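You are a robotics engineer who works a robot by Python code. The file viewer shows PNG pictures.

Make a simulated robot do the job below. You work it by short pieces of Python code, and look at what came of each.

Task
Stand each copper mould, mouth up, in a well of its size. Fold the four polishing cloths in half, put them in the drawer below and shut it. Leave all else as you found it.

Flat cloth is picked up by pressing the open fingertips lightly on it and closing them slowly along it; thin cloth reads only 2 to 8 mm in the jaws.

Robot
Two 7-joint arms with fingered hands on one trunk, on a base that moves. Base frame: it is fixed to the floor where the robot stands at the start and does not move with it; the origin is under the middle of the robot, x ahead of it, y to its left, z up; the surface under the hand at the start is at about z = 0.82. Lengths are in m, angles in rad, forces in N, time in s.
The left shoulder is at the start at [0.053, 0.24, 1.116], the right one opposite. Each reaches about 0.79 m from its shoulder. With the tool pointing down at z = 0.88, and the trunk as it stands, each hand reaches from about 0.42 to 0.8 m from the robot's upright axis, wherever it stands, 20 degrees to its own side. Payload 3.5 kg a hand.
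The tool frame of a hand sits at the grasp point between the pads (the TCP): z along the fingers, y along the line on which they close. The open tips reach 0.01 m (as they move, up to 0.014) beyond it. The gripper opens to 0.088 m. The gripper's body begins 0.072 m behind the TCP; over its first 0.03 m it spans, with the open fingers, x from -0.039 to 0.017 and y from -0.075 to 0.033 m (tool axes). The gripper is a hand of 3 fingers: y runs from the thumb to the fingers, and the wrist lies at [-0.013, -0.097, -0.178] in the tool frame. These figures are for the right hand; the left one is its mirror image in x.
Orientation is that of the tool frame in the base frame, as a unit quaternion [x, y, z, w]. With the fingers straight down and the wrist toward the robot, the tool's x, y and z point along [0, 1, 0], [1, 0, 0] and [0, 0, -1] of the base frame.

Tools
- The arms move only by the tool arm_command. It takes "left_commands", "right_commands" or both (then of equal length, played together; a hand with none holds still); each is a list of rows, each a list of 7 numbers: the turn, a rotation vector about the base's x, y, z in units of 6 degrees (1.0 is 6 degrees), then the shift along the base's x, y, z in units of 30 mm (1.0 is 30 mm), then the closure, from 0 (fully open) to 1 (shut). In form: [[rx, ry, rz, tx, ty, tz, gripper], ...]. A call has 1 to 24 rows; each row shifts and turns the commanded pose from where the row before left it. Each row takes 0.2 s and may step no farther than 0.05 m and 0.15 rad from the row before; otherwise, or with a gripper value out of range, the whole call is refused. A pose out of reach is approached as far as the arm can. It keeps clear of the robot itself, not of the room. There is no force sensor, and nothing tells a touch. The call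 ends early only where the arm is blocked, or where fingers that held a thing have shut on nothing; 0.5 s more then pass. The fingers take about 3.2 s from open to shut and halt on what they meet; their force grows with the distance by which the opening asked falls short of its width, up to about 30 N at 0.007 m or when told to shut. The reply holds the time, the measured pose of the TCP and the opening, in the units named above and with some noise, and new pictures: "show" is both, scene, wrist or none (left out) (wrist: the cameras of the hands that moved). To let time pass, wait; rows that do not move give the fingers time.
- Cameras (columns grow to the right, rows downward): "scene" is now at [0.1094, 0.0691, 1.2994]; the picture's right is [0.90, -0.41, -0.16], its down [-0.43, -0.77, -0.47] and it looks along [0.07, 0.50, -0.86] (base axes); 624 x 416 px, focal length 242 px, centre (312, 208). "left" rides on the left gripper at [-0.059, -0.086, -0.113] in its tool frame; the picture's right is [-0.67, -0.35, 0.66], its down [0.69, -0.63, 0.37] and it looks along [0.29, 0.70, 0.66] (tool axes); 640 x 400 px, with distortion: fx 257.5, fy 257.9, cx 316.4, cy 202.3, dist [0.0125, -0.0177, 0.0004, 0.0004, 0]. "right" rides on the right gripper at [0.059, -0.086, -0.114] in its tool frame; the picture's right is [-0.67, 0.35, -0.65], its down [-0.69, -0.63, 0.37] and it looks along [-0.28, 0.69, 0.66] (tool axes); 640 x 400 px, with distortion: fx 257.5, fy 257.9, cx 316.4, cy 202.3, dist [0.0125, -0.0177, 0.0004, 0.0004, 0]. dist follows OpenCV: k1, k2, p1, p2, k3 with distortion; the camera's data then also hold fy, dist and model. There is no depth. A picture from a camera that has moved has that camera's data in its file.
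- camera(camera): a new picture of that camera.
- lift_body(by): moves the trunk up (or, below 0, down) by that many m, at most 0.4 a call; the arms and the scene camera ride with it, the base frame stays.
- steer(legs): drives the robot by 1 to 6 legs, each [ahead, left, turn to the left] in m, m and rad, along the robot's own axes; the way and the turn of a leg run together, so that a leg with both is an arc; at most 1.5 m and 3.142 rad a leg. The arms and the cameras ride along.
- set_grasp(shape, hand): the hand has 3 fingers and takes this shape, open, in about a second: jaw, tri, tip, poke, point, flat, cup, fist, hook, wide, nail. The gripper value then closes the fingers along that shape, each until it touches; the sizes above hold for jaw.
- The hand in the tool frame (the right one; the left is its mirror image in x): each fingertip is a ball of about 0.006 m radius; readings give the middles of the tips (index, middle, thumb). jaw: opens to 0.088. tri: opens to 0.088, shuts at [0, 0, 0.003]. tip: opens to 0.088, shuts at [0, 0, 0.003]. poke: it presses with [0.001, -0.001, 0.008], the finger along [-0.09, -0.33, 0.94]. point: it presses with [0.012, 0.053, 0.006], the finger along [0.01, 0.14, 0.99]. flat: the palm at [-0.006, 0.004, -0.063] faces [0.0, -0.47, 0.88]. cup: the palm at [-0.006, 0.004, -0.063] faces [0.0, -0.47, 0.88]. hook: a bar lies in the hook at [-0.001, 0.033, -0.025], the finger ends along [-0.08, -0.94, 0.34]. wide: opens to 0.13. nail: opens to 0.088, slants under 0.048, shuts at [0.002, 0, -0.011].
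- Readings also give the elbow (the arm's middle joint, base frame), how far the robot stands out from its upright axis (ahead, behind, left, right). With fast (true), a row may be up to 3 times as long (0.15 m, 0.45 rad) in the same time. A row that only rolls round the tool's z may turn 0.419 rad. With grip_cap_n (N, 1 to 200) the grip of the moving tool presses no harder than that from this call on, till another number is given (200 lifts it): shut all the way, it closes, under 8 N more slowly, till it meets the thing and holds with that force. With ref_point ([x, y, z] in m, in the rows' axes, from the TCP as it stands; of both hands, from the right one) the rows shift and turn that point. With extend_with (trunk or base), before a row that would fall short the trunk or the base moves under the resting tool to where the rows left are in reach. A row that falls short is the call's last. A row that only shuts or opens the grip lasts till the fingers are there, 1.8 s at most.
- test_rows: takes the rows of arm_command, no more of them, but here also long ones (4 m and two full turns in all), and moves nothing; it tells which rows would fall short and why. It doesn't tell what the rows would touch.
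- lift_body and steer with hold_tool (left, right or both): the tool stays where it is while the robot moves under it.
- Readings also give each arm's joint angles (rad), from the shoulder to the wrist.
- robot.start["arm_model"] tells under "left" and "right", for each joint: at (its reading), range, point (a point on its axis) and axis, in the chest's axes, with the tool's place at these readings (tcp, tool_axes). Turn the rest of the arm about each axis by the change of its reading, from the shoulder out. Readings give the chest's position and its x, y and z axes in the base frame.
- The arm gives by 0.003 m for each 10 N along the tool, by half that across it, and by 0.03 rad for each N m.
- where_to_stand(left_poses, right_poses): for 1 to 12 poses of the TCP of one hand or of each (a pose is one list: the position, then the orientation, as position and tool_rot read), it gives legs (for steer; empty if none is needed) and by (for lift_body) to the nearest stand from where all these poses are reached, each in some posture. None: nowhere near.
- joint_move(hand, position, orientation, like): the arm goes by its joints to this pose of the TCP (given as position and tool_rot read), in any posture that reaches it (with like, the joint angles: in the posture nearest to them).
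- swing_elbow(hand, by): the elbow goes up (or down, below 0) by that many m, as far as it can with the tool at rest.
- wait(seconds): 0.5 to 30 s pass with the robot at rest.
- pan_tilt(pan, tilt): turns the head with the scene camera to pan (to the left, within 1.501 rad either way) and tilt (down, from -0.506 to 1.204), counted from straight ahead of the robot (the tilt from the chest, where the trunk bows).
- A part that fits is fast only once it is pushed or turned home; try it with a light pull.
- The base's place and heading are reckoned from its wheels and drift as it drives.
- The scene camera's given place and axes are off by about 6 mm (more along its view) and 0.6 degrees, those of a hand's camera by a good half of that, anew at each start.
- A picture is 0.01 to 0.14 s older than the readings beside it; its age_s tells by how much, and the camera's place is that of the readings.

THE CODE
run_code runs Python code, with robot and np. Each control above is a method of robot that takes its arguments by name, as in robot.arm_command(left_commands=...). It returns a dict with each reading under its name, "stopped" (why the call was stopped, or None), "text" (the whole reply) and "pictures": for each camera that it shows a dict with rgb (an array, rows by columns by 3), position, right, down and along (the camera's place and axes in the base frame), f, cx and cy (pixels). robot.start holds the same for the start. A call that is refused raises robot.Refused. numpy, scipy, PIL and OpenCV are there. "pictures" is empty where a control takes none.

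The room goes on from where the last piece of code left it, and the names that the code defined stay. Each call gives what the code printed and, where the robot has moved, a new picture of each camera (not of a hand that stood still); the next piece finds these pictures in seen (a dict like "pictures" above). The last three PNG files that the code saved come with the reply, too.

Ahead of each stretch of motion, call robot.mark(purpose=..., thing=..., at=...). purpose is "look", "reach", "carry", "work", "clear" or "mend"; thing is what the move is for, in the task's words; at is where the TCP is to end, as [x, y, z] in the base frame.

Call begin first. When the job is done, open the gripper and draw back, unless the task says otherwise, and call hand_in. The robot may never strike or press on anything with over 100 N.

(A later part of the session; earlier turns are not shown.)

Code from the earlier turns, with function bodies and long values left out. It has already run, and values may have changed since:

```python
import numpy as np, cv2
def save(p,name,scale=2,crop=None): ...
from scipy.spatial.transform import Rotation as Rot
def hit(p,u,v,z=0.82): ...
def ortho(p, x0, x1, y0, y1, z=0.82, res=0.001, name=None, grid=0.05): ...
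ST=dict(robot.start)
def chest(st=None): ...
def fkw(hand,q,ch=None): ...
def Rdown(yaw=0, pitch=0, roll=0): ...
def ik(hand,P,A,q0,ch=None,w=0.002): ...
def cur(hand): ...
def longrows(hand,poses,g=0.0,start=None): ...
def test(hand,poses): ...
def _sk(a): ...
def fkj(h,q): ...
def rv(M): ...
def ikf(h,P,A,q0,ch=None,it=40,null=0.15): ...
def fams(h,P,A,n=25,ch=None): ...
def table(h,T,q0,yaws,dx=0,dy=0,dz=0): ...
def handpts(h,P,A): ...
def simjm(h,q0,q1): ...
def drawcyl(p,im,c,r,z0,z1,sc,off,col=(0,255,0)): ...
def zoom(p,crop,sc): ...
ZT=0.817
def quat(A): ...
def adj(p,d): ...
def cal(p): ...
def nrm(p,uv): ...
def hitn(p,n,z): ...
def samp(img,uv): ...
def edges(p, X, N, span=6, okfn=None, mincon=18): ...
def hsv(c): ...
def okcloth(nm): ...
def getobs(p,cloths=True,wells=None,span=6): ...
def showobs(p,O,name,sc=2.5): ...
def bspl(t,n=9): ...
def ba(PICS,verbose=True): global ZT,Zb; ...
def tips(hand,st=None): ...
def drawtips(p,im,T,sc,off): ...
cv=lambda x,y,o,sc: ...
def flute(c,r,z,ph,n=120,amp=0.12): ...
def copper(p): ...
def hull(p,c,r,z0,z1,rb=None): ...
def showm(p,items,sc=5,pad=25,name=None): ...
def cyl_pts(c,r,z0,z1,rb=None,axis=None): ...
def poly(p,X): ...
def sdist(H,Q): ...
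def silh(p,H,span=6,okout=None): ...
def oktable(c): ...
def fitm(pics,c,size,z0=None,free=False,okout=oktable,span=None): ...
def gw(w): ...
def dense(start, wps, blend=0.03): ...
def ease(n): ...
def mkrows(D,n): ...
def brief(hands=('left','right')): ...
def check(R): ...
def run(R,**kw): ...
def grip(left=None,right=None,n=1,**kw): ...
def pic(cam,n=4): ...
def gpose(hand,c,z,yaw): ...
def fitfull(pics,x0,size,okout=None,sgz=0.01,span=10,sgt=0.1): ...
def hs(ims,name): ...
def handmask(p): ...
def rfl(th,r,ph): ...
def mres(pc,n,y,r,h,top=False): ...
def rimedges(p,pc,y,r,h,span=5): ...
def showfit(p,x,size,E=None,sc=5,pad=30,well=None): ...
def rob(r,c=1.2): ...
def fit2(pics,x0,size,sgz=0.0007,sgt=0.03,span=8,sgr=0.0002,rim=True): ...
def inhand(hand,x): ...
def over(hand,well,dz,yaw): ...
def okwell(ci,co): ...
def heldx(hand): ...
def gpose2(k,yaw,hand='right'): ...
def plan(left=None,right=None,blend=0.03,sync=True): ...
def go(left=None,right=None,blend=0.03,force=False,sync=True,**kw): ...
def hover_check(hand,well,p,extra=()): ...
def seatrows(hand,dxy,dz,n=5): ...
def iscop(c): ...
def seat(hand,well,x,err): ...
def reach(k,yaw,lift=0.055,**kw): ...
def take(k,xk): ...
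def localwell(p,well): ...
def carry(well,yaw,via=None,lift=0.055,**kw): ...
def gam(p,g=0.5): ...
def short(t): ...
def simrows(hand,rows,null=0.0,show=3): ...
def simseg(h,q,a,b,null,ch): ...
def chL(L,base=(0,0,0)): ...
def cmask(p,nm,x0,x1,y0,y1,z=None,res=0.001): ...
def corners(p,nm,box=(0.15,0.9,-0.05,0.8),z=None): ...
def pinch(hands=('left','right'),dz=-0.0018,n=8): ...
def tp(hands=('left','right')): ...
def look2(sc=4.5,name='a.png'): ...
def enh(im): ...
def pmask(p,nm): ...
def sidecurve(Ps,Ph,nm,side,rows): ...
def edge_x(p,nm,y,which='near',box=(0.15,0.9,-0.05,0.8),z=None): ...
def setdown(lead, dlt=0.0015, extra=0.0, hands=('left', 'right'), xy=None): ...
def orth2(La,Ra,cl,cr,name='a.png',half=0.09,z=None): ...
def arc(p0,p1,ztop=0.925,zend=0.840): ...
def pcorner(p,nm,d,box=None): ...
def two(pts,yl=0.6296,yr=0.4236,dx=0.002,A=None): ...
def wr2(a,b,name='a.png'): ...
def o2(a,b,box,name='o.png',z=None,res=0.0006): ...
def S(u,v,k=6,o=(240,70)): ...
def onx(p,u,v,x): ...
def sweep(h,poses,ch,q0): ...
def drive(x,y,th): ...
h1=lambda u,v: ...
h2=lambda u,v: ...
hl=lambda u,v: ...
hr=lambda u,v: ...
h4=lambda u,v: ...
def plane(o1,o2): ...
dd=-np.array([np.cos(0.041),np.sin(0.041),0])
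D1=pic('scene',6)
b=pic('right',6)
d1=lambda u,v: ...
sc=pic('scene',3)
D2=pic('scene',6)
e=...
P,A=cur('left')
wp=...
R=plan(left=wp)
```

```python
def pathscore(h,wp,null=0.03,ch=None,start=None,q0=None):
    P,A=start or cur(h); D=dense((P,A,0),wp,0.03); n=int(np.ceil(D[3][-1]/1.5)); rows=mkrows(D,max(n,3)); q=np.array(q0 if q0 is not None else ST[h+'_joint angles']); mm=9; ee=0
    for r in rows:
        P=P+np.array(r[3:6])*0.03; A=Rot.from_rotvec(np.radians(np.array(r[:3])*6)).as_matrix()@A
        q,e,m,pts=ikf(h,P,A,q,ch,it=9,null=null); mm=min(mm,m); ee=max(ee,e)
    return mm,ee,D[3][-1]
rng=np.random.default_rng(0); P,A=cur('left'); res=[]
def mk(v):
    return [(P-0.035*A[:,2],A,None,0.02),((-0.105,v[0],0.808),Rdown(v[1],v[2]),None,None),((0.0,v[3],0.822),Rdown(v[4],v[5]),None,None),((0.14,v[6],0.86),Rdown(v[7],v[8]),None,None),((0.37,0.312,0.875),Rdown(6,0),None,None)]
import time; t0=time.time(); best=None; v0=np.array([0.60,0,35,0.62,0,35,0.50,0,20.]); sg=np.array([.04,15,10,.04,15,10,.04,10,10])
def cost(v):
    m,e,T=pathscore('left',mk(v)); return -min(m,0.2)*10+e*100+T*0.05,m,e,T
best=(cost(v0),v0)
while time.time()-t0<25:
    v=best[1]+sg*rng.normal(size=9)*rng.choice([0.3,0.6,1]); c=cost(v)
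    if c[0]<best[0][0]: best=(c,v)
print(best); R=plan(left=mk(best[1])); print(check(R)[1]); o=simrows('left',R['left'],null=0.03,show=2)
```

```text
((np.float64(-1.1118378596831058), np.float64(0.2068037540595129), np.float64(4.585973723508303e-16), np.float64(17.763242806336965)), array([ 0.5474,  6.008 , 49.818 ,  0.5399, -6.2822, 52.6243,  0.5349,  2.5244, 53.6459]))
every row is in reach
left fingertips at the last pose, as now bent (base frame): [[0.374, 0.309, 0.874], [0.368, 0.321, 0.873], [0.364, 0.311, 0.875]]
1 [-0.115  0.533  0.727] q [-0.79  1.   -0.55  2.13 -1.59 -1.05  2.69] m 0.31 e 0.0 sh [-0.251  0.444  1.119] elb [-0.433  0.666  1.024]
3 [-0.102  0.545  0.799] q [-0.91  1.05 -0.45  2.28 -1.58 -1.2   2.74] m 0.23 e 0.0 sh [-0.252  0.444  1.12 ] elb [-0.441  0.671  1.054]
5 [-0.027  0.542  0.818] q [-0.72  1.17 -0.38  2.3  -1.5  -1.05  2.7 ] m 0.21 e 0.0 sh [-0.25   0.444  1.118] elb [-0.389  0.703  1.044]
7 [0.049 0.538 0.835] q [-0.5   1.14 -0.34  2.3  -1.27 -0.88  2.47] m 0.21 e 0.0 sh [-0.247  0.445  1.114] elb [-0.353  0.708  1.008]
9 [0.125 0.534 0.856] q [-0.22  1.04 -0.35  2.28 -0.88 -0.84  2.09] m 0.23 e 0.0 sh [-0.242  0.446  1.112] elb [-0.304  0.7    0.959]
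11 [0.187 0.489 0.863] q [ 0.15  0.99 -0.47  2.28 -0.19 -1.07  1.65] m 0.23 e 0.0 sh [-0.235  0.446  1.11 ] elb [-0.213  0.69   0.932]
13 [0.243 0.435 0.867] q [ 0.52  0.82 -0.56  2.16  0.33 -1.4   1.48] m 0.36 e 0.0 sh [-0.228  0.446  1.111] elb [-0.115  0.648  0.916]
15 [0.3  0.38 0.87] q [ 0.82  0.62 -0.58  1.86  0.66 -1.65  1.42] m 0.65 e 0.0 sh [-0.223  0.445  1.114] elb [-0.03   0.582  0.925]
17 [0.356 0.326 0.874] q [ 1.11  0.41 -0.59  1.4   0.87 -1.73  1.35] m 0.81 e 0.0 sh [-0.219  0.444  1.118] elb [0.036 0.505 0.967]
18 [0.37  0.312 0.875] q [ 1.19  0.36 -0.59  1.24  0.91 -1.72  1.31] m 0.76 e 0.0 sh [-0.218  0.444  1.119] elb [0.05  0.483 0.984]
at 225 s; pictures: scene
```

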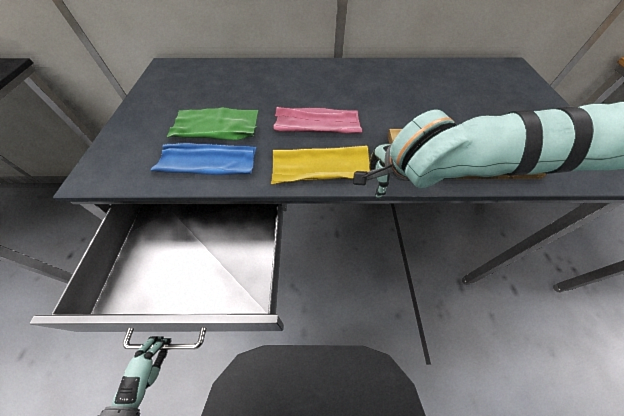

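```python
P,A=cur('left'); Ay=Rdown(6.3)
yl=np.array([0.375,0.318]); yr=np.array([0.399,0.105])
wpL=[(P-0.04*A[:,2],A,None,0.018),((-0.115,0.55,0.825),Rdown(4,50),None,None),((0.0,0.548,0.842),Rdown(-3,52),None,None),((0.14,0.53,0.875),Rdown(2,48),None,None),((0.355,0.33,0.885),Rdown(6.3,3),gw(0.033),None),((*yl,0.85),Ay,None,0.02)]
wpR=[((0.375,0.103,0.90),Ay,gw(0.033),None),((*yr,0.85),Ay,None,0.02)]
print(pathscore('left',wpL)); ok,t=check(plan(wpL,wpR)); print(t)
if ok:
    robot.mark(purpose='clear',thing='drawer',at=(P-0.04*A[:,2]).tolist())
    grip(left=gw(0.03),grip_cap_n=200)
    robot.mark(purpose='reach',thing='polishing cloth',at=[0.387,0.21,0.833])
    go(left=wpL,right=wpR); tp()
    a=pic('left',4); b=pic('right',4); orth2(a,b,yl,yr,z=ZT+0.005); sc=pic('scene',2); save(sc,'s.png',2)
```

```text
(np.float64(0.12095588663107515), np.float64(3.8559277963506344e-16), np.float64(20.089283440029373))
every row is in reach
left fingertips at the last pose, as now bent (base frame): [[0.379, 0.315, 0.849], [0.373, 0.328, 0.848], [0.369, 0.317, 0.85]]
right fingertips at the last pose, as now bent (base frame): [[0.427, 0.112, 0.847], [0.427, 0.098, 0.847], [0.37, 0.101, 0.848]]
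left width 0.0307 [[-0.0047, 0.0211, 0.0044], [0.0098, 0.0211, 0.0028], [-0.0006, -0.0213, 0.0015]]
21 rows
left [0.375, 0.3176, 0.8505] yaw 6.6 z [ 0.003  0.003 -1.   ] w 0.0328 q [ 1.18  0.39 -0.66  1.23  0.9  -1.64  1.34]
right [0.3997, 0.1046, 0.8502] yaw 6.3 z [ 0.001 -0.001 -1.   ] w 0.0335 q [ 1.49  0.71 -1.35  1.21  1.29 -1.11  1.25]
t 231.4 chest [-0.2624, 0.2058, 1.1155] [0.183 0.007 0.983] base [-0.2899, 0.2028, 0.036]
left z 0.8505 w 0.0328 [[-0.0052, 0.0218, 0.0022], [0.0085, 0.0223, 0.003], [0.0005, -0.0228, 0.0021]] [0.8424 0.8416 0.8423]
right z 0.8502 w 0.0335 [[0.0058, 0.0217, 0.003], [-0.0089, 0.0232, 0.0032], [0.0002, -0.023, 0.0039]] [0.8412 0.841  0.8403]
at 231 s; pictures: scene, right, left, a.png, s.png
```

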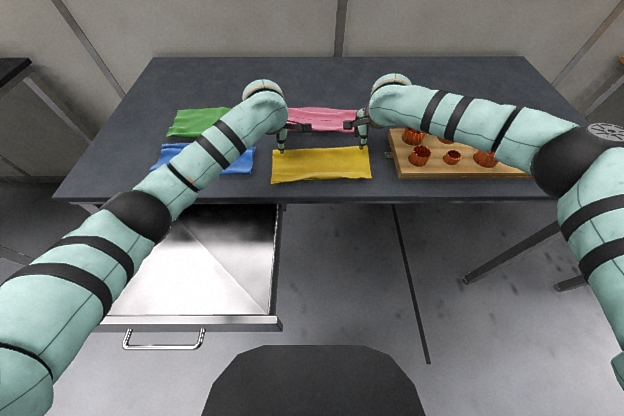

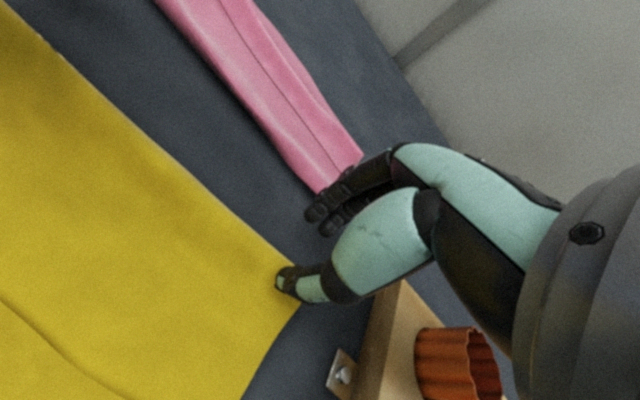

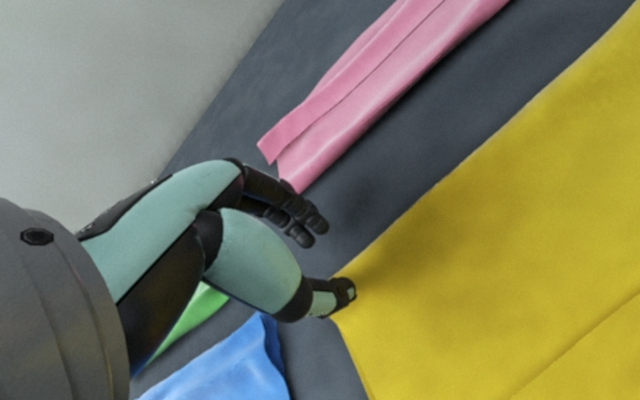

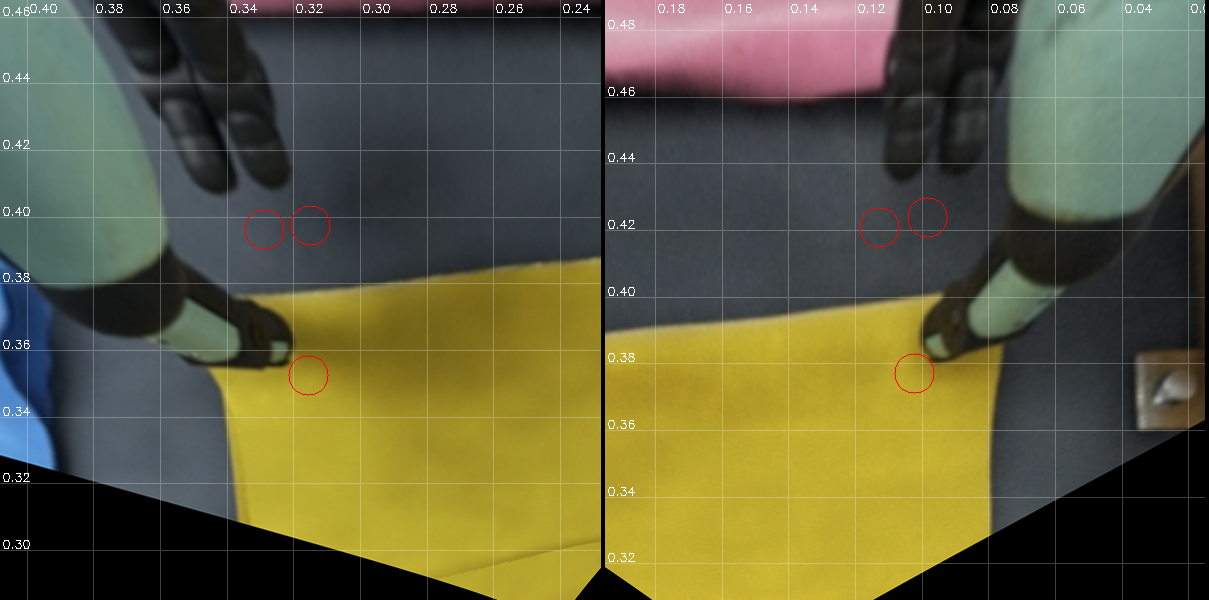

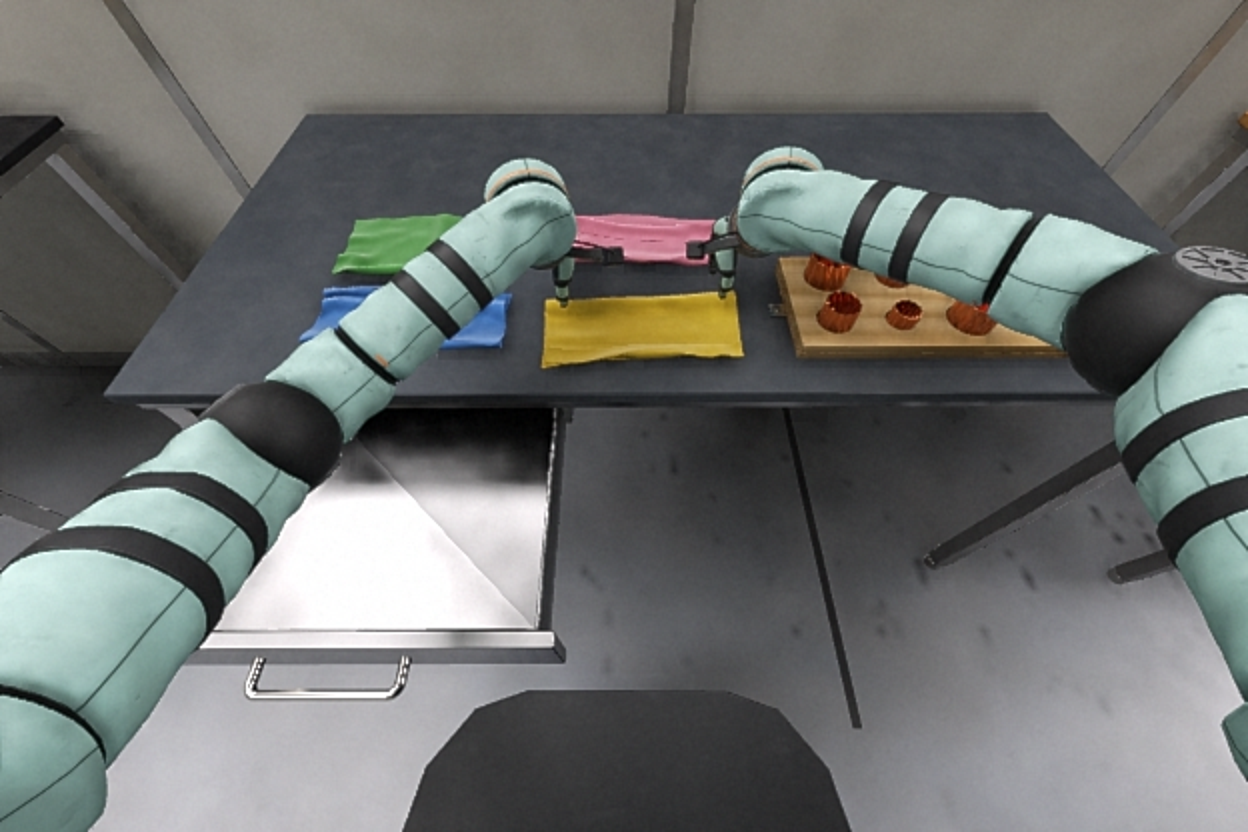

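```python
setdown('fingers',0.0012,extra=0.0005,xy={'left':yl,'right':yr})
grip(gw(0.014),gw(0.014)); tp(); a,b=look2()
```

```text
left pitch -0.4 [0.375  0.318  0.8314]
right pitch -2.4 [0.399  0.105  0.8322]
5 rows
left [0.3755, 0.3173, 0.8322] yaw 6.6 z [-0.007 -0.005 -1.   ] w 0.0309 q [ 1.17  0.38 -0.68  1.19  0.88 -1.58  1.32]
right [0.3985, 0.1048, 0.8327] yaw 6.3 z [-0.041 -0.001 -0.999] w 0.0335 q [ 1.48  0.67 -1.34  1.14  1.33 -1.1   1.2 ]
t 233.3 chest [-0.2628, 0.2057, 1.1156] [0.182 0.007 0.983] base [-0.2899, 0.2028, 0.036]
left z 0.8322 w 0.0309 [[-0.0052, 0.0218, 0.0022], [0.0085, 0.0223, 0.003], [-0.0005, -0.0218, 0.0025]] [0.8239 0.823  0.8239]
right z 0.8327 w 0.0335 [[0.0058, 0.0217, 0.003], [-0.0089, 0.0232, 0.0032], [0.0002, -0.023, 0.0039]] [0.8228 0.8225 0.8237]
left width 0.0148 [[-0.0052, 0.0128, 0.0026], [0.0091, 0.0127, 0.0047], [-0.0003, -0.0127, 0.0019]]
right width 0.0122 [[0.005, 0.0119, 0.0047], [-0.0089, 0.0127, 0.0038], [0.0, -0.012, 0.0017]]
left z 0.8316 w 0.0148 [[-0.0052, 0.0128, 0.0026], [0.0091, 0.0127, 0.0047], [-0.0003, -0.0127, 0.0019]] [0.8229 0.8208 0.8238]
right z 0.8328 w 0.0122 [[0.005, 0.0119, 0.0047], [-0.0089, 0.0127, 0.0038], [0.0, -0.012, 0.0017]] [0.8216 0.8225 0.8256]
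at 235 s; pictures: scene, right, left, a.png
```

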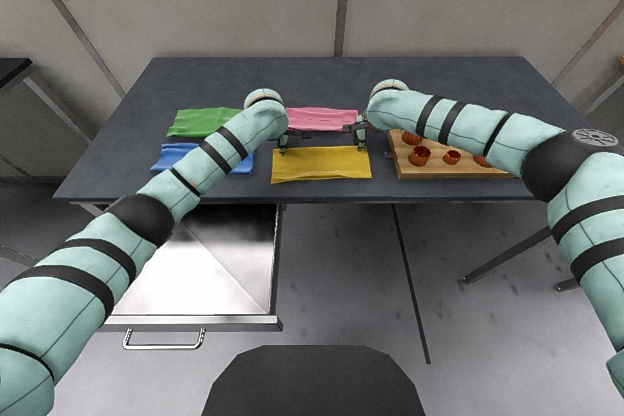

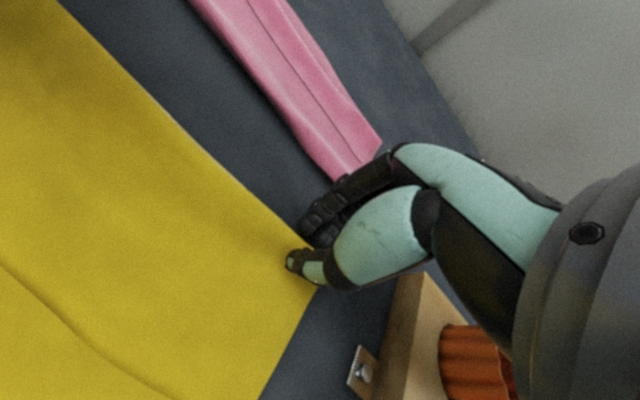

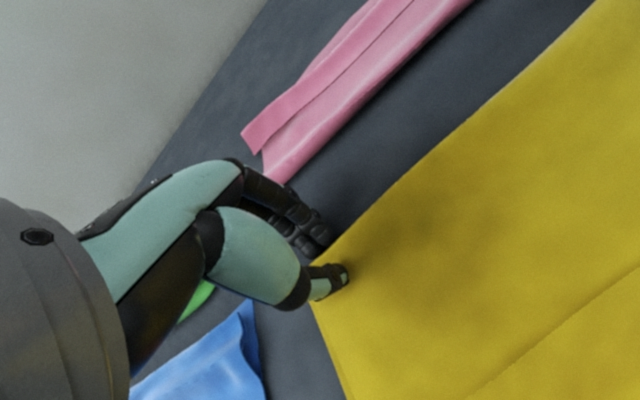

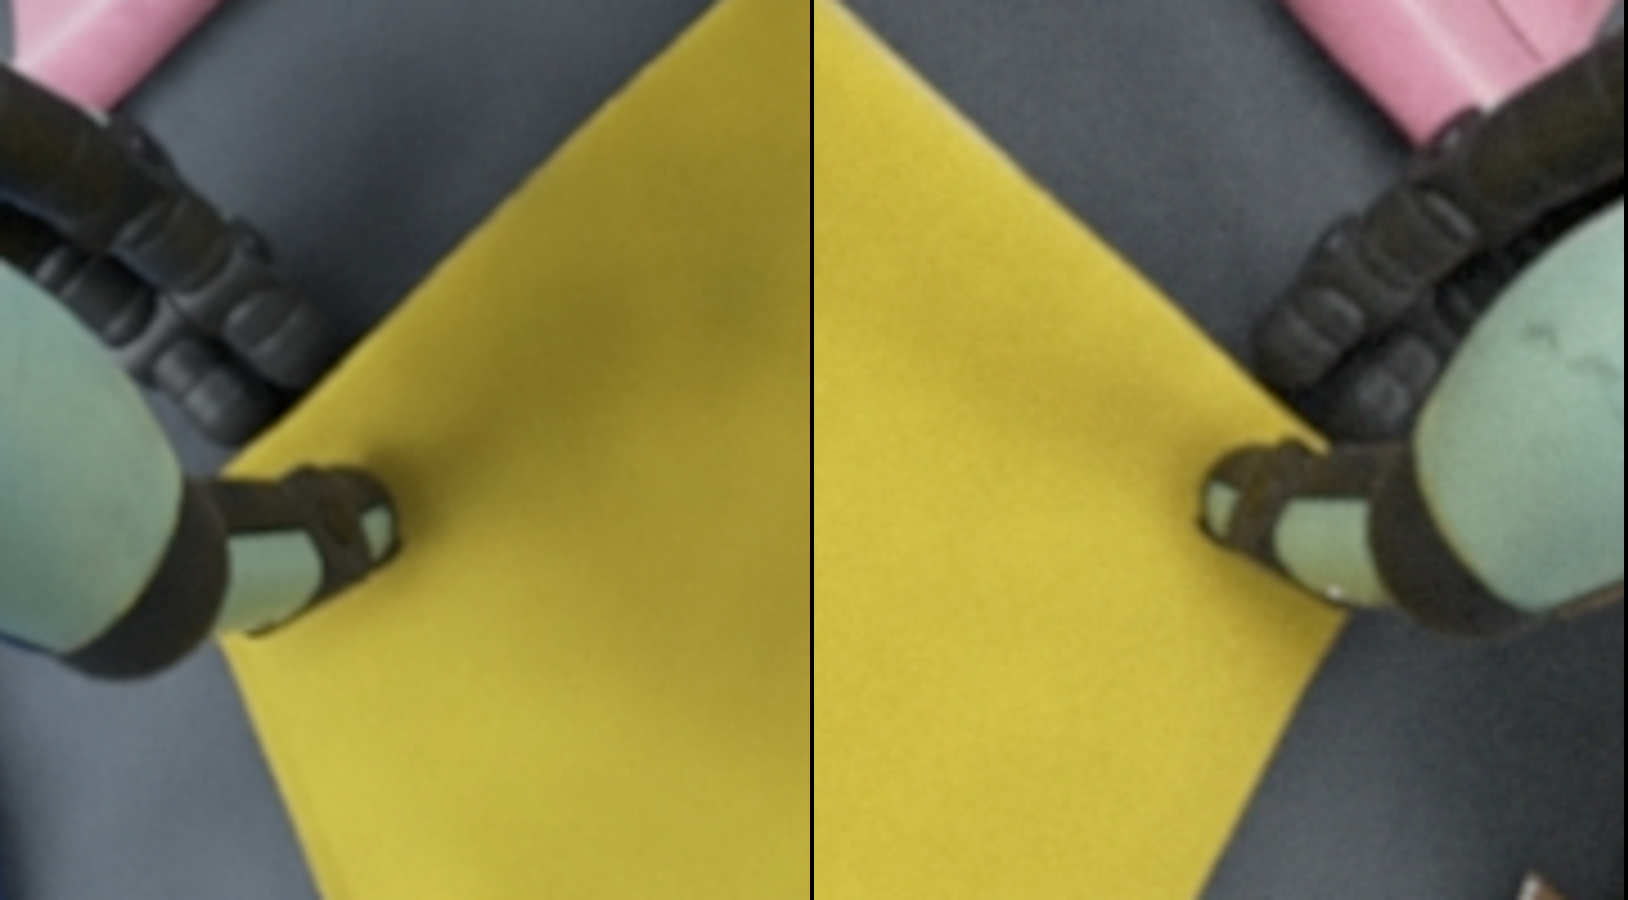

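```python
orth2(a,b,yl,yr,name='o.png',z=ZT+0.005,half=0.05)
grip(1,1); tp(); a,b=look2()
```

```text
left width 0.0 [[-0.0049, 0.0028, 0.003], [0.0082, 0.0006, 0.003], [0.0017, -0.0069, 0.0019]]
right width 0.0 [[0.006, -0.0055, 0.0017], [-0.0107, 0.0009, 0.0034], [-0.0016, 0.0057, 0.0002]]
left z 0.8319 w 0.0 [[-0.0049, 0.0028, 0.003], [0.0082, 0.0006, 0.003], [0.0017, -0.0069, 0.0019]] [0.8229 0.8229 0.824 ]
right z 0.833 w 0.0 [[0.006, -0.0055, 0.0017], [-0.0107, 0.0009, 0.0034], [-0.0016, 0.0057, 0.0002]] [0.8255 0.8235 0.8266]
at 237 s; pictures: scene, right, left, o.png, a.png
```

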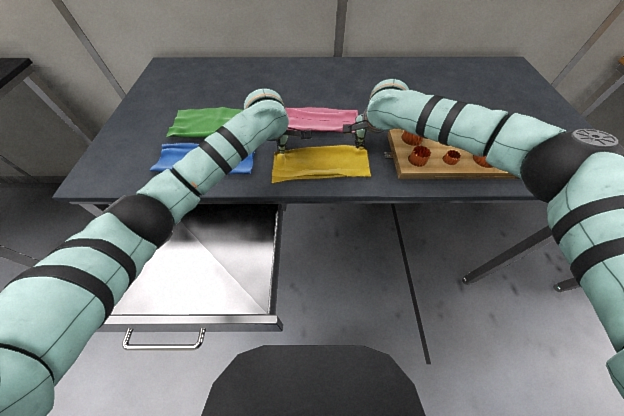

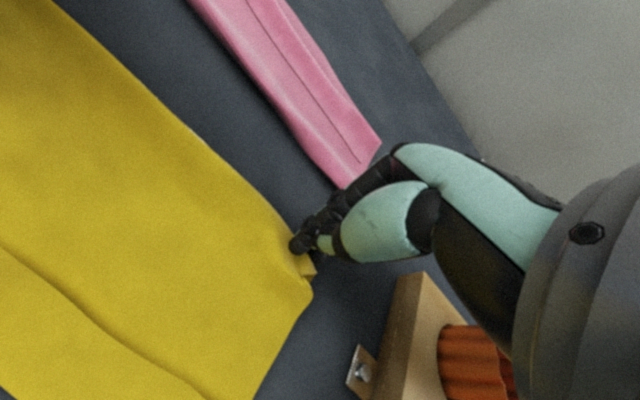

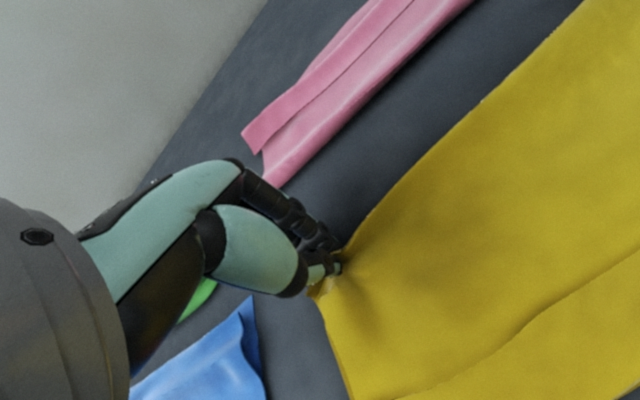

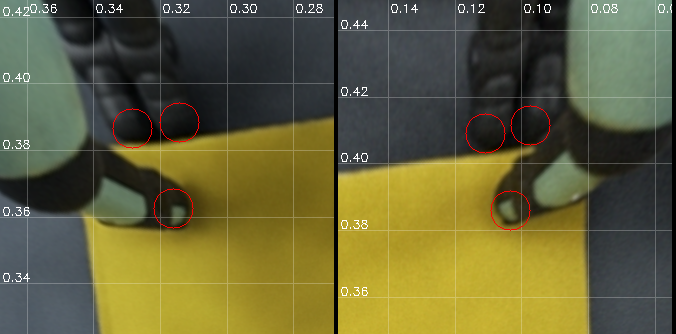

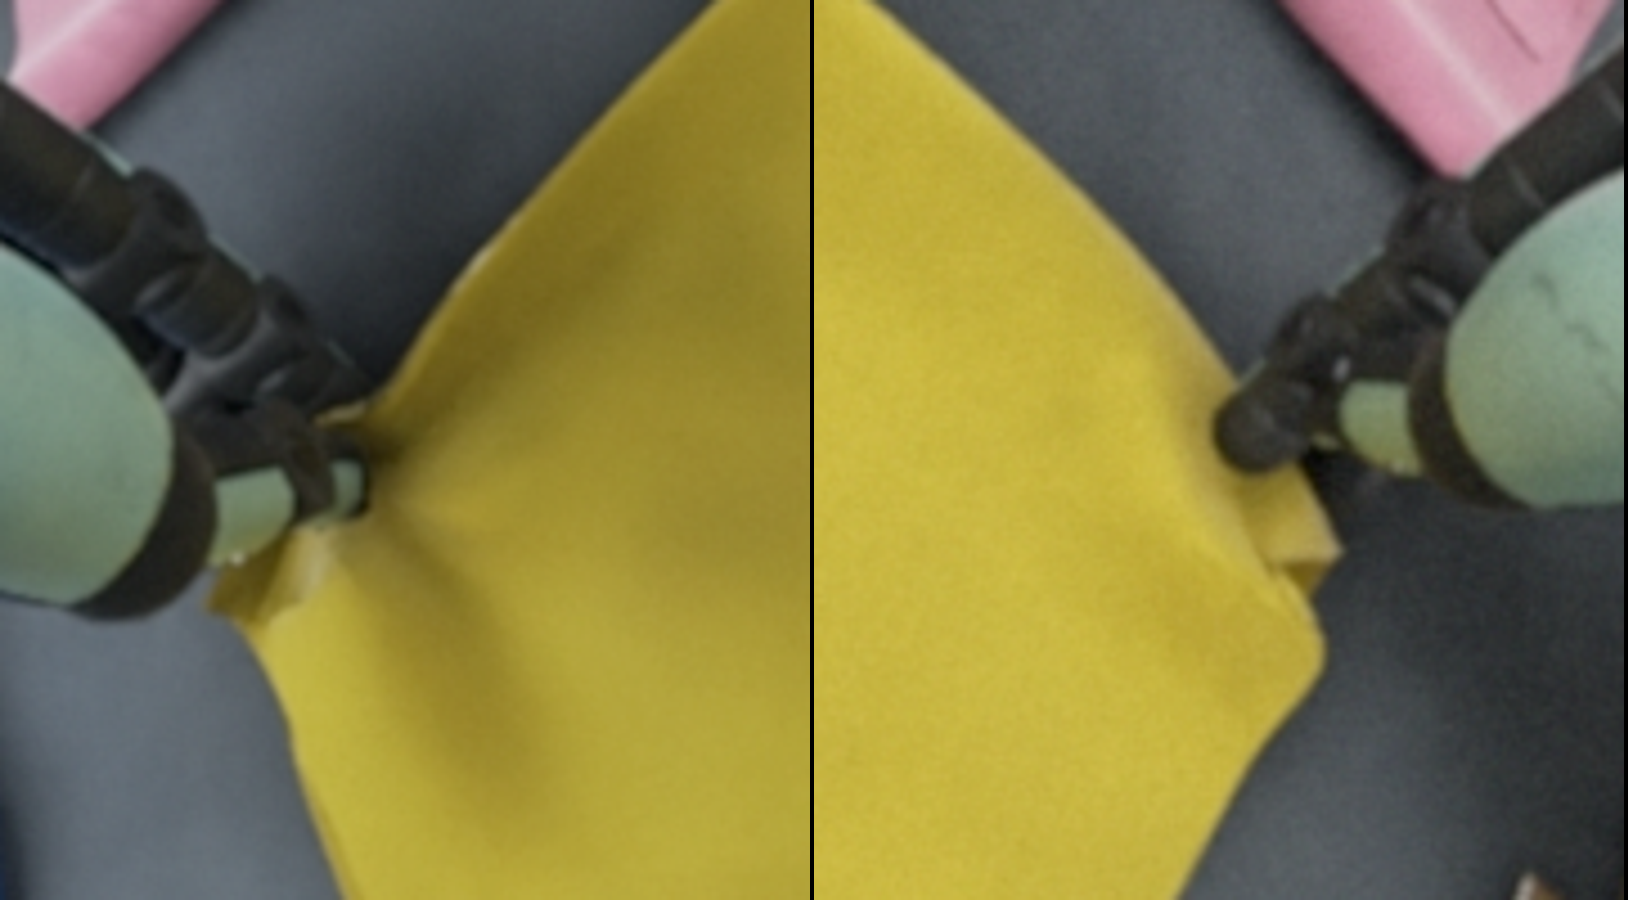

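```python
robot.mark(purpose='carry',thing='polishing cloth',at=[0.1,0.535,0.68])
go(left=[((yl[0]-0.003,yl[1],0.856),Ay,None,0.008)],right=[((yr[0]-0.003,yr[1],0.856),Ay,None,0.008)]); tp(); a,b=look2()
```

```text
5 rows
left [0.3718, 0.3188, 0.8553] yaw 6.2 z [-0.001  0.001 -1.   ] w 0.0 q [ 1.18  0.4  -0.65  1.25  0.92 -1.66  1.34]
right [0.3962, 0.1055, 0.8559] yaw 6.3 z [-0.004  0.001 -1.   ] w 0.0 q [ 1.5   0.72 -1.34  1.23  1.3  -1.13  1.26]
t 239.0 chest [-0.2625, 0.2057, 1.1155] [0.183 0.007 0.983] base [-0.2899, 0.2028, 0.036]
left z 0.8553 w 0.0 [[-0.0042, 0.0011, 0.0036], [0.0095, 0.0012, 0.0037], [0.0017, -0.0069, 0.0019]] [0.8457 0.8456 0.8474]
right z 0.8559 w 0.0 [[0.0065, 0.0003, 0.0011], [-0.0105, 0.0022, 0.004], [-0.0008, 0.0051, 0.0014]] [0.8488 0.8459 0.8485]
at 239 s; pictures: scene, right, left, a.png
```

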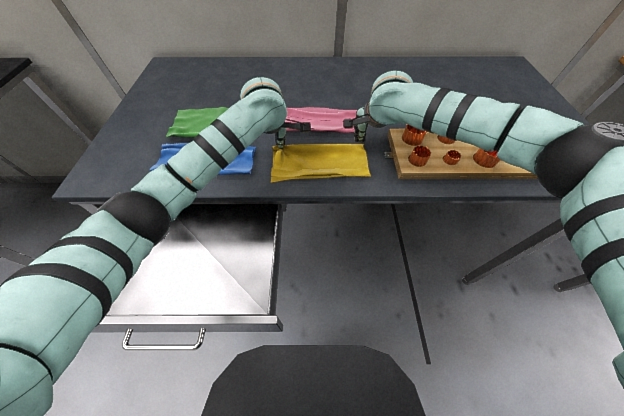

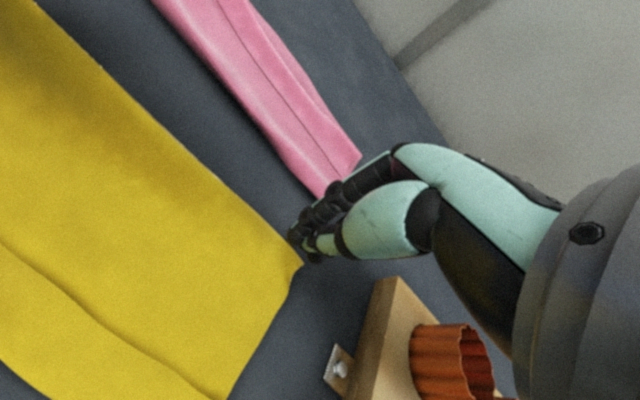

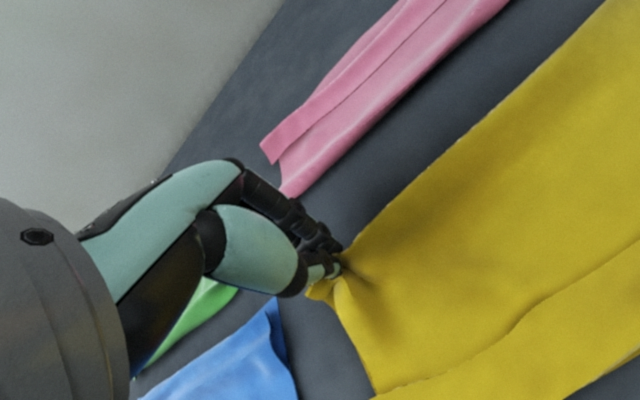

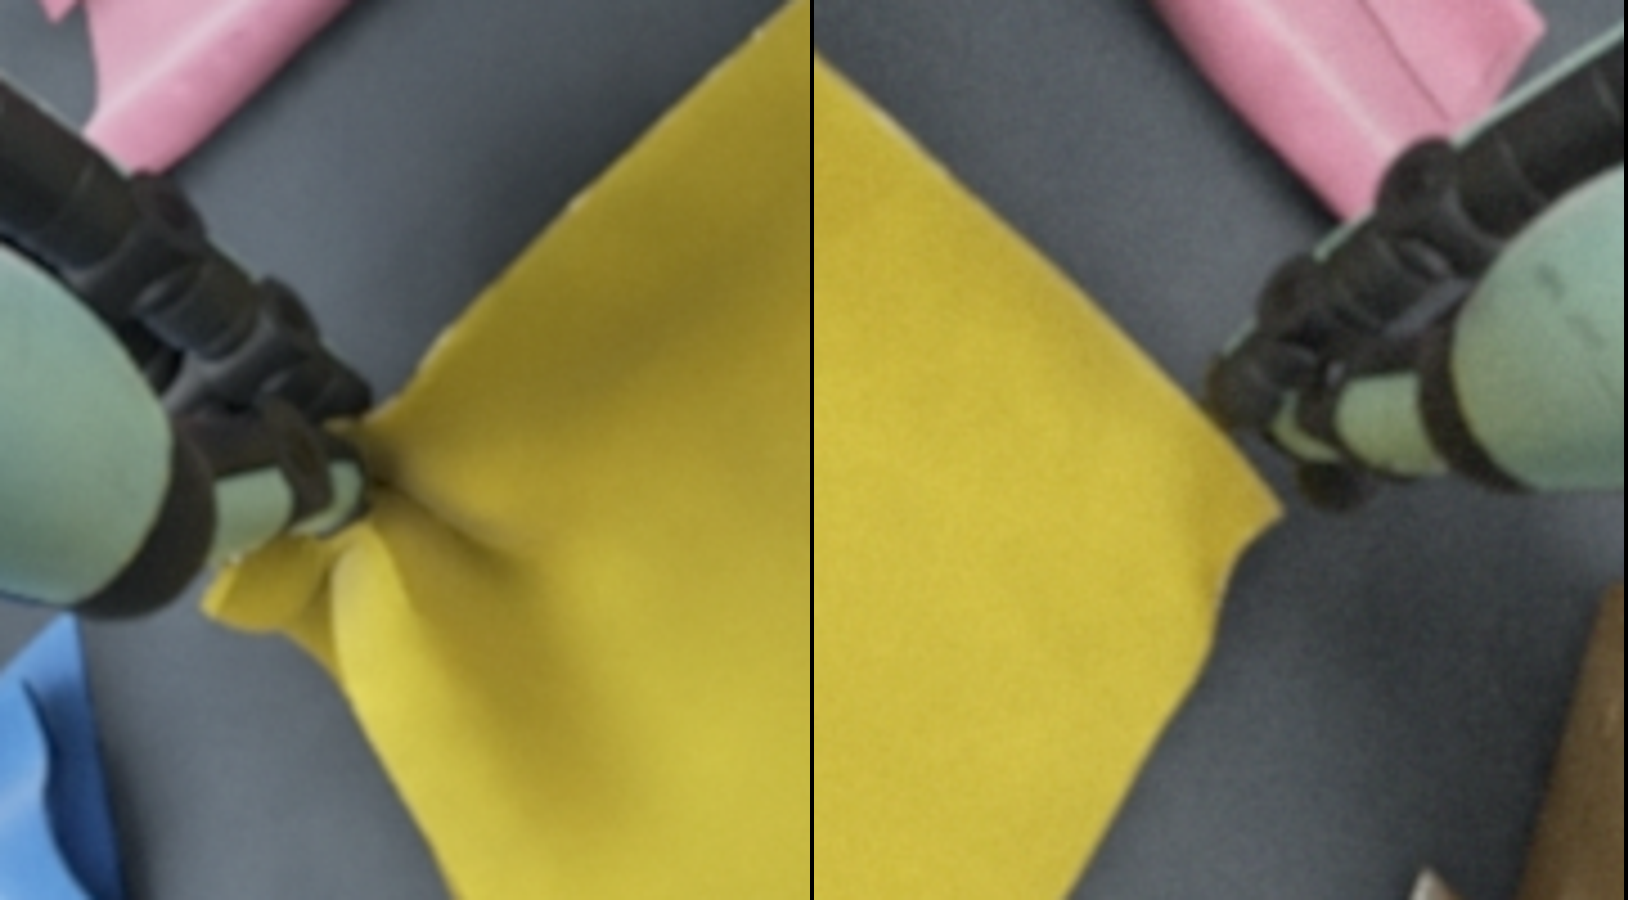

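```python
robot.mark(purpose='mend',thing='polishing cloth',at=[0.392,0.107,0.831])
grip(right=gw(0.04))
a=pic('left',3); b=pic('right',4); orth2(a,b,yl,yr,name='o.png',z=ZT+0.005,half=0.07); save(gam(b,0.8),'b.png',4,crop=(160,130,400,380))
```

```text
right width 0.0396 [[0.0058, 0.0262, 0.0026], [-0.0096, 0.0254, 0.0033], [-0.001, -0.0272, 0.0022]]
at 241 s; pictures: scene, right, o.png, b.png
```

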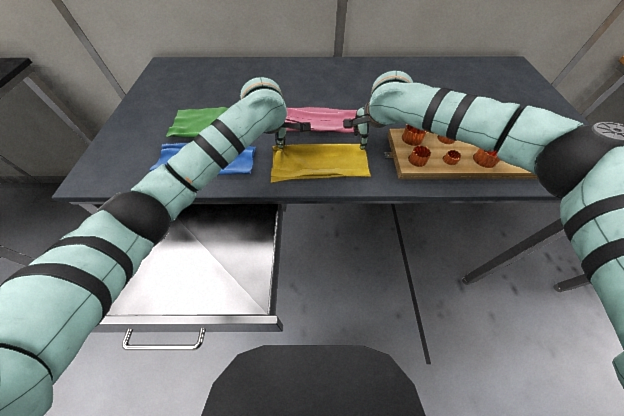

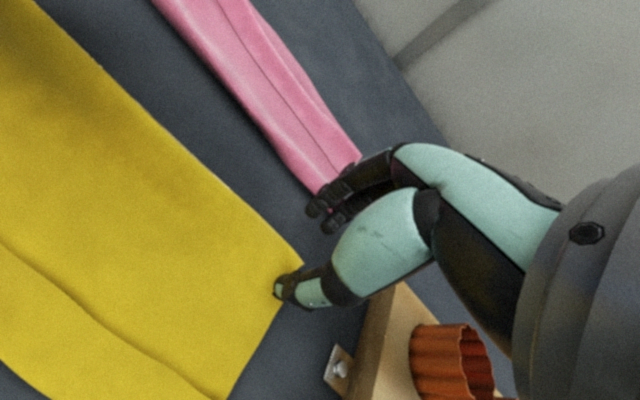

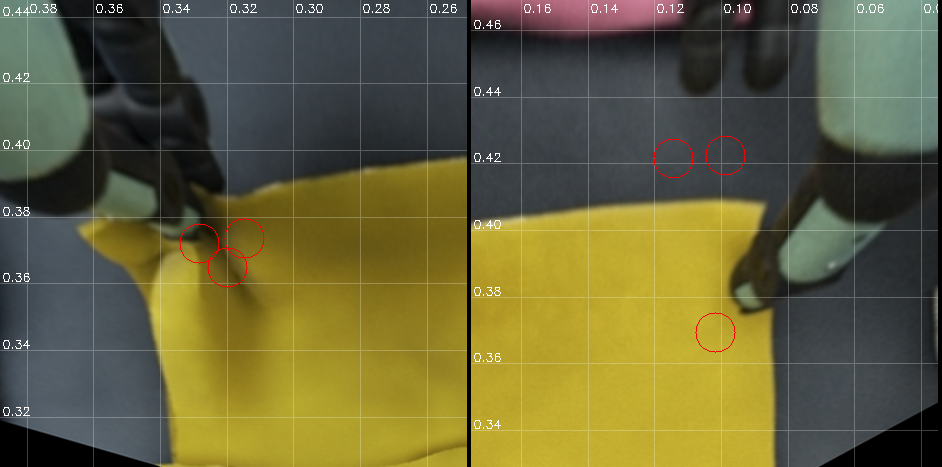

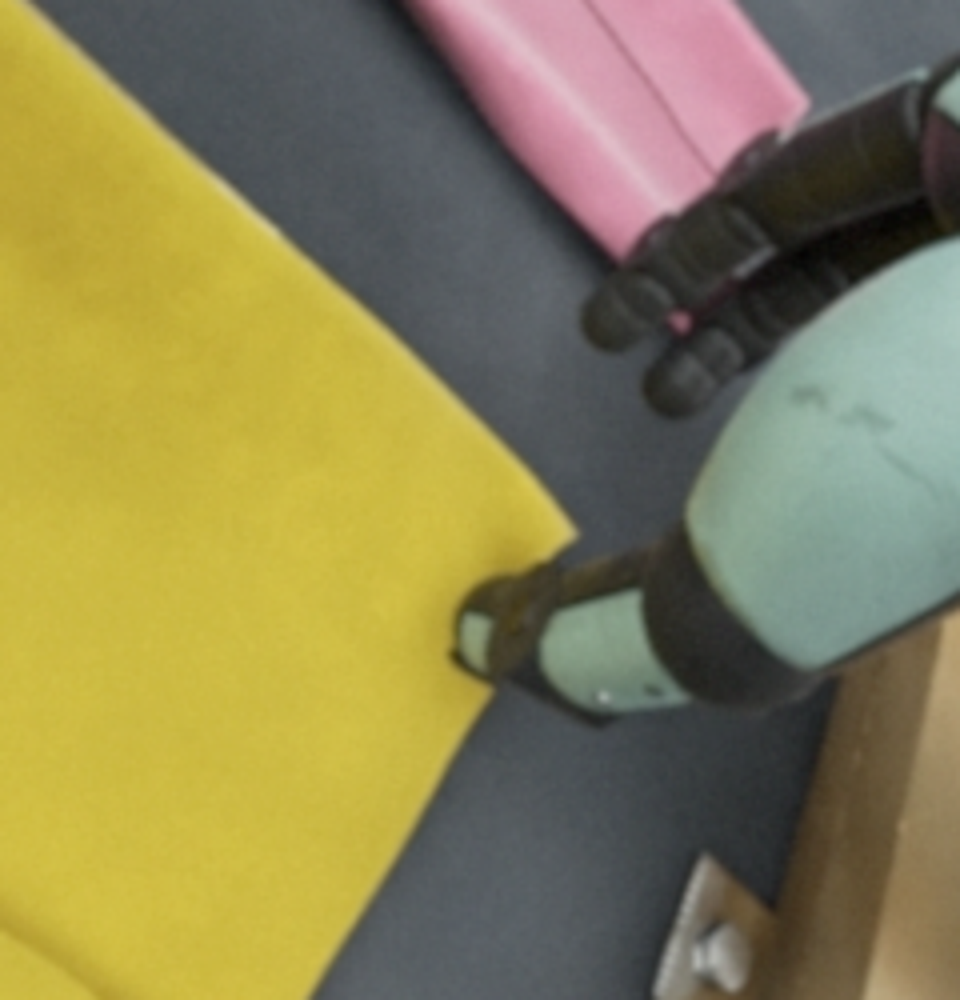

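```python
yr=np.array([0.405,0.114])
go(right=[((*yr,0.845),Rdown(5,1.5),None,0.012),((*yr,0.8311),None,None,0.006)],blend=0.005); tp(('right',))
grip(right=gw(0.012)); tp(('right',)); a,b=look2()
```

```text
5 rows
right [0.4052, 0.1135, 0.832] yaw 4.9 z [ 0.025  0.004 -1.   ] w 0.0405 q [ 1.48  0.66 -1.37  1.15  1.22 -1.06  1.3 ]
t 242.4 chest [-0.2629, 0.2058, 1.1159] [0.182 0.007 0.983] base [-0.2899, 0.2028, 0.036]
right z 0.832 w 0.0405 [[0.0048, 0.0264, 0.0025], [-0.0091, 0.026, 0.0031], [-0.001, -0.0272, 0.0022]] [0.8242 0.8235 0.8231]
right width 0.0115 [[0.0053, 0.0069, 0.0023], [-0.0087, 0.0082, 0.0021], [0.0003, -0.004, 0.0001]]
right z 0.8312 w 0.0115 [[0.0053, 0.0069, 0.0023], [-0.0087, 0.0082, 0.0021], [0.0003, -0.004, 0.0001]] [0.8231 0.8233 0.825 ]
at 244 s; pictures: scene, right, a.png
```

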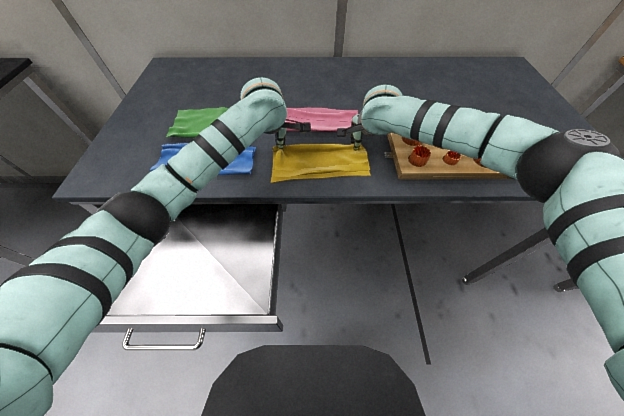

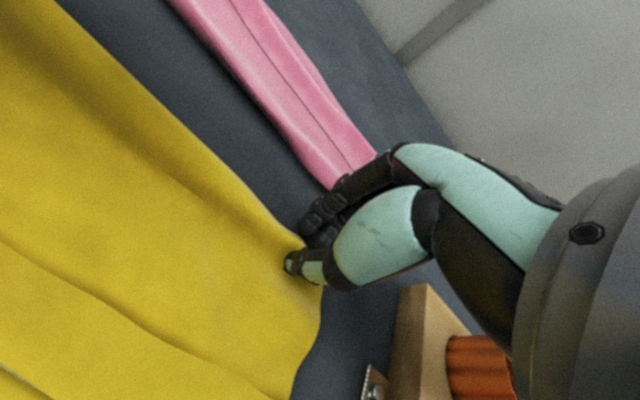

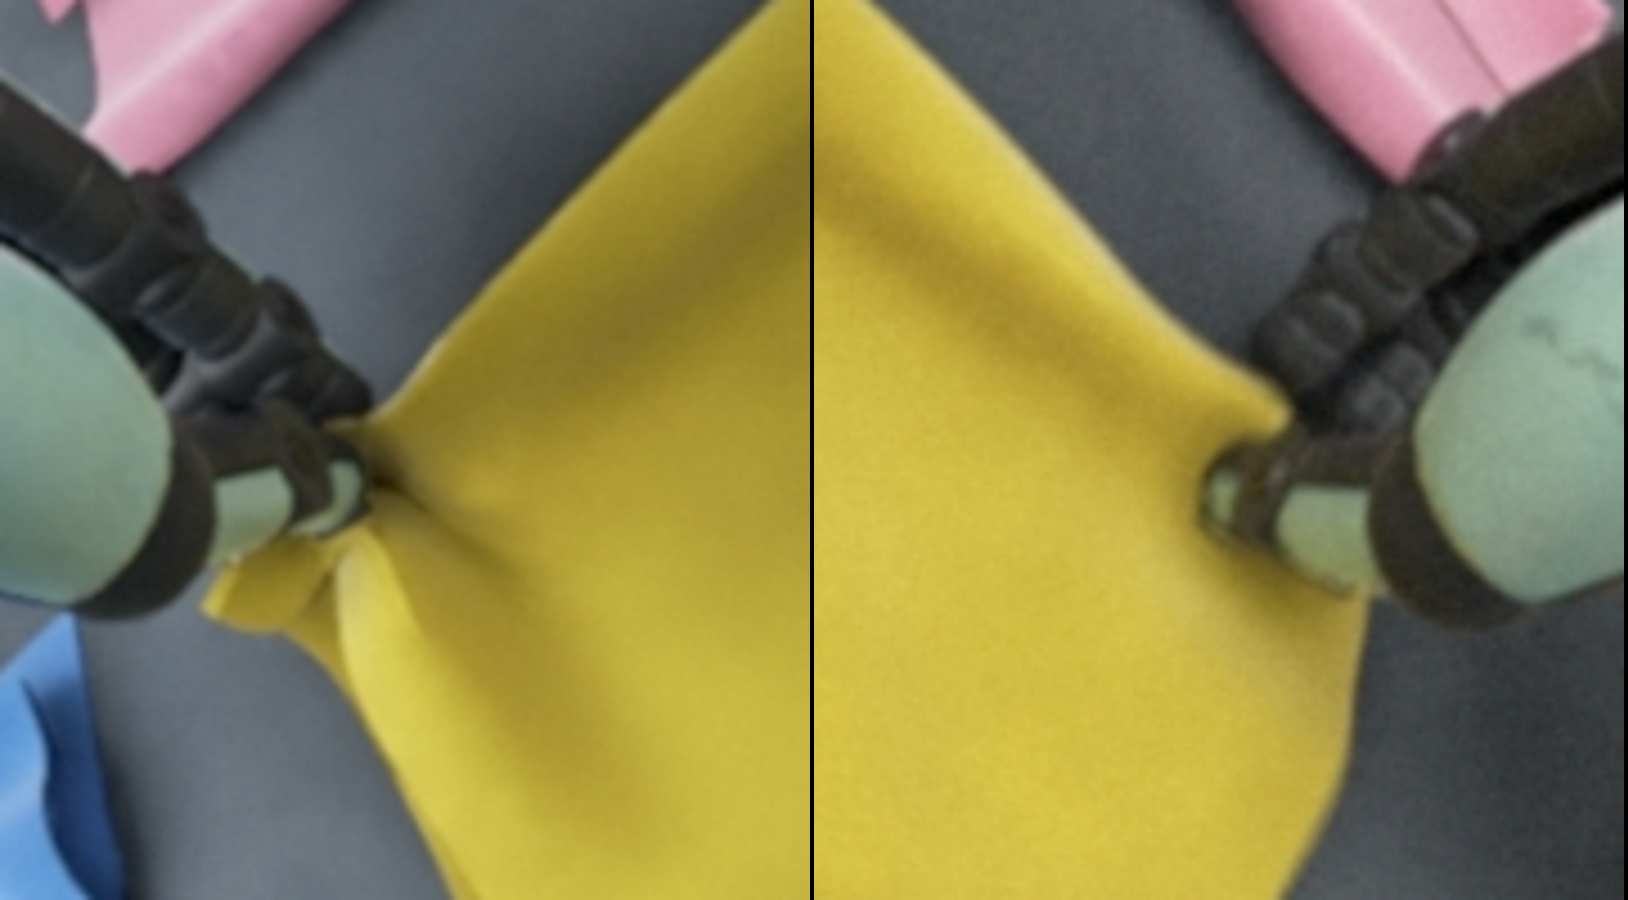

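```python
grip(right=1); tp(('right',))
go(right=[((0.398,0.113,0.856),Ay,None,0.008)]); tp(); a,b=look2()
```

```text
right width 0.0 [[0.0054, 0.003, 0.0035], [-0.0089, -0.0005, 0.0024], [-0.0012, -0.007, 0.0024]]
right z 0.8329 w 0.0 [[0.0054, 0.003, 0.0035], [-0.0089, -0.0005, 0.0024], [-0.0012, -0.007, 0.0024]] [0.8235 0.8245 0.8243]
5 rows
right [0.3981, 0.1131, 0.8546] yaw 6.3 z [-0.001 -0.004 -1.   ] w 0.0 q [ 1.51  0.7  -1.36  1.21  1.3  -1.12  1.27]
t 247.4 chest [-0.2625, 0.2058, 1.1159] [0.182 0.007 0.983] base [-0.2899, 0.2028, 0.036]
left z 0.8553 w 0.0 [[-0.0042, 0.0011, 0.0036], [0.0095, 0.0012, 0.0037], [0.0017, -0.0069, 0.0019]] [0.8457 0.8456 0.8474]
right z 0.8546 w 0.0 [[0.0062, 0.0027, 0.0038], [-0.0098, 0.0007, 0.0029], [-0.0009, -0.0034, 0.002]] [0.8448 0.8457 0.8466]
at 247 s; pictures: scene, right, a.png
```

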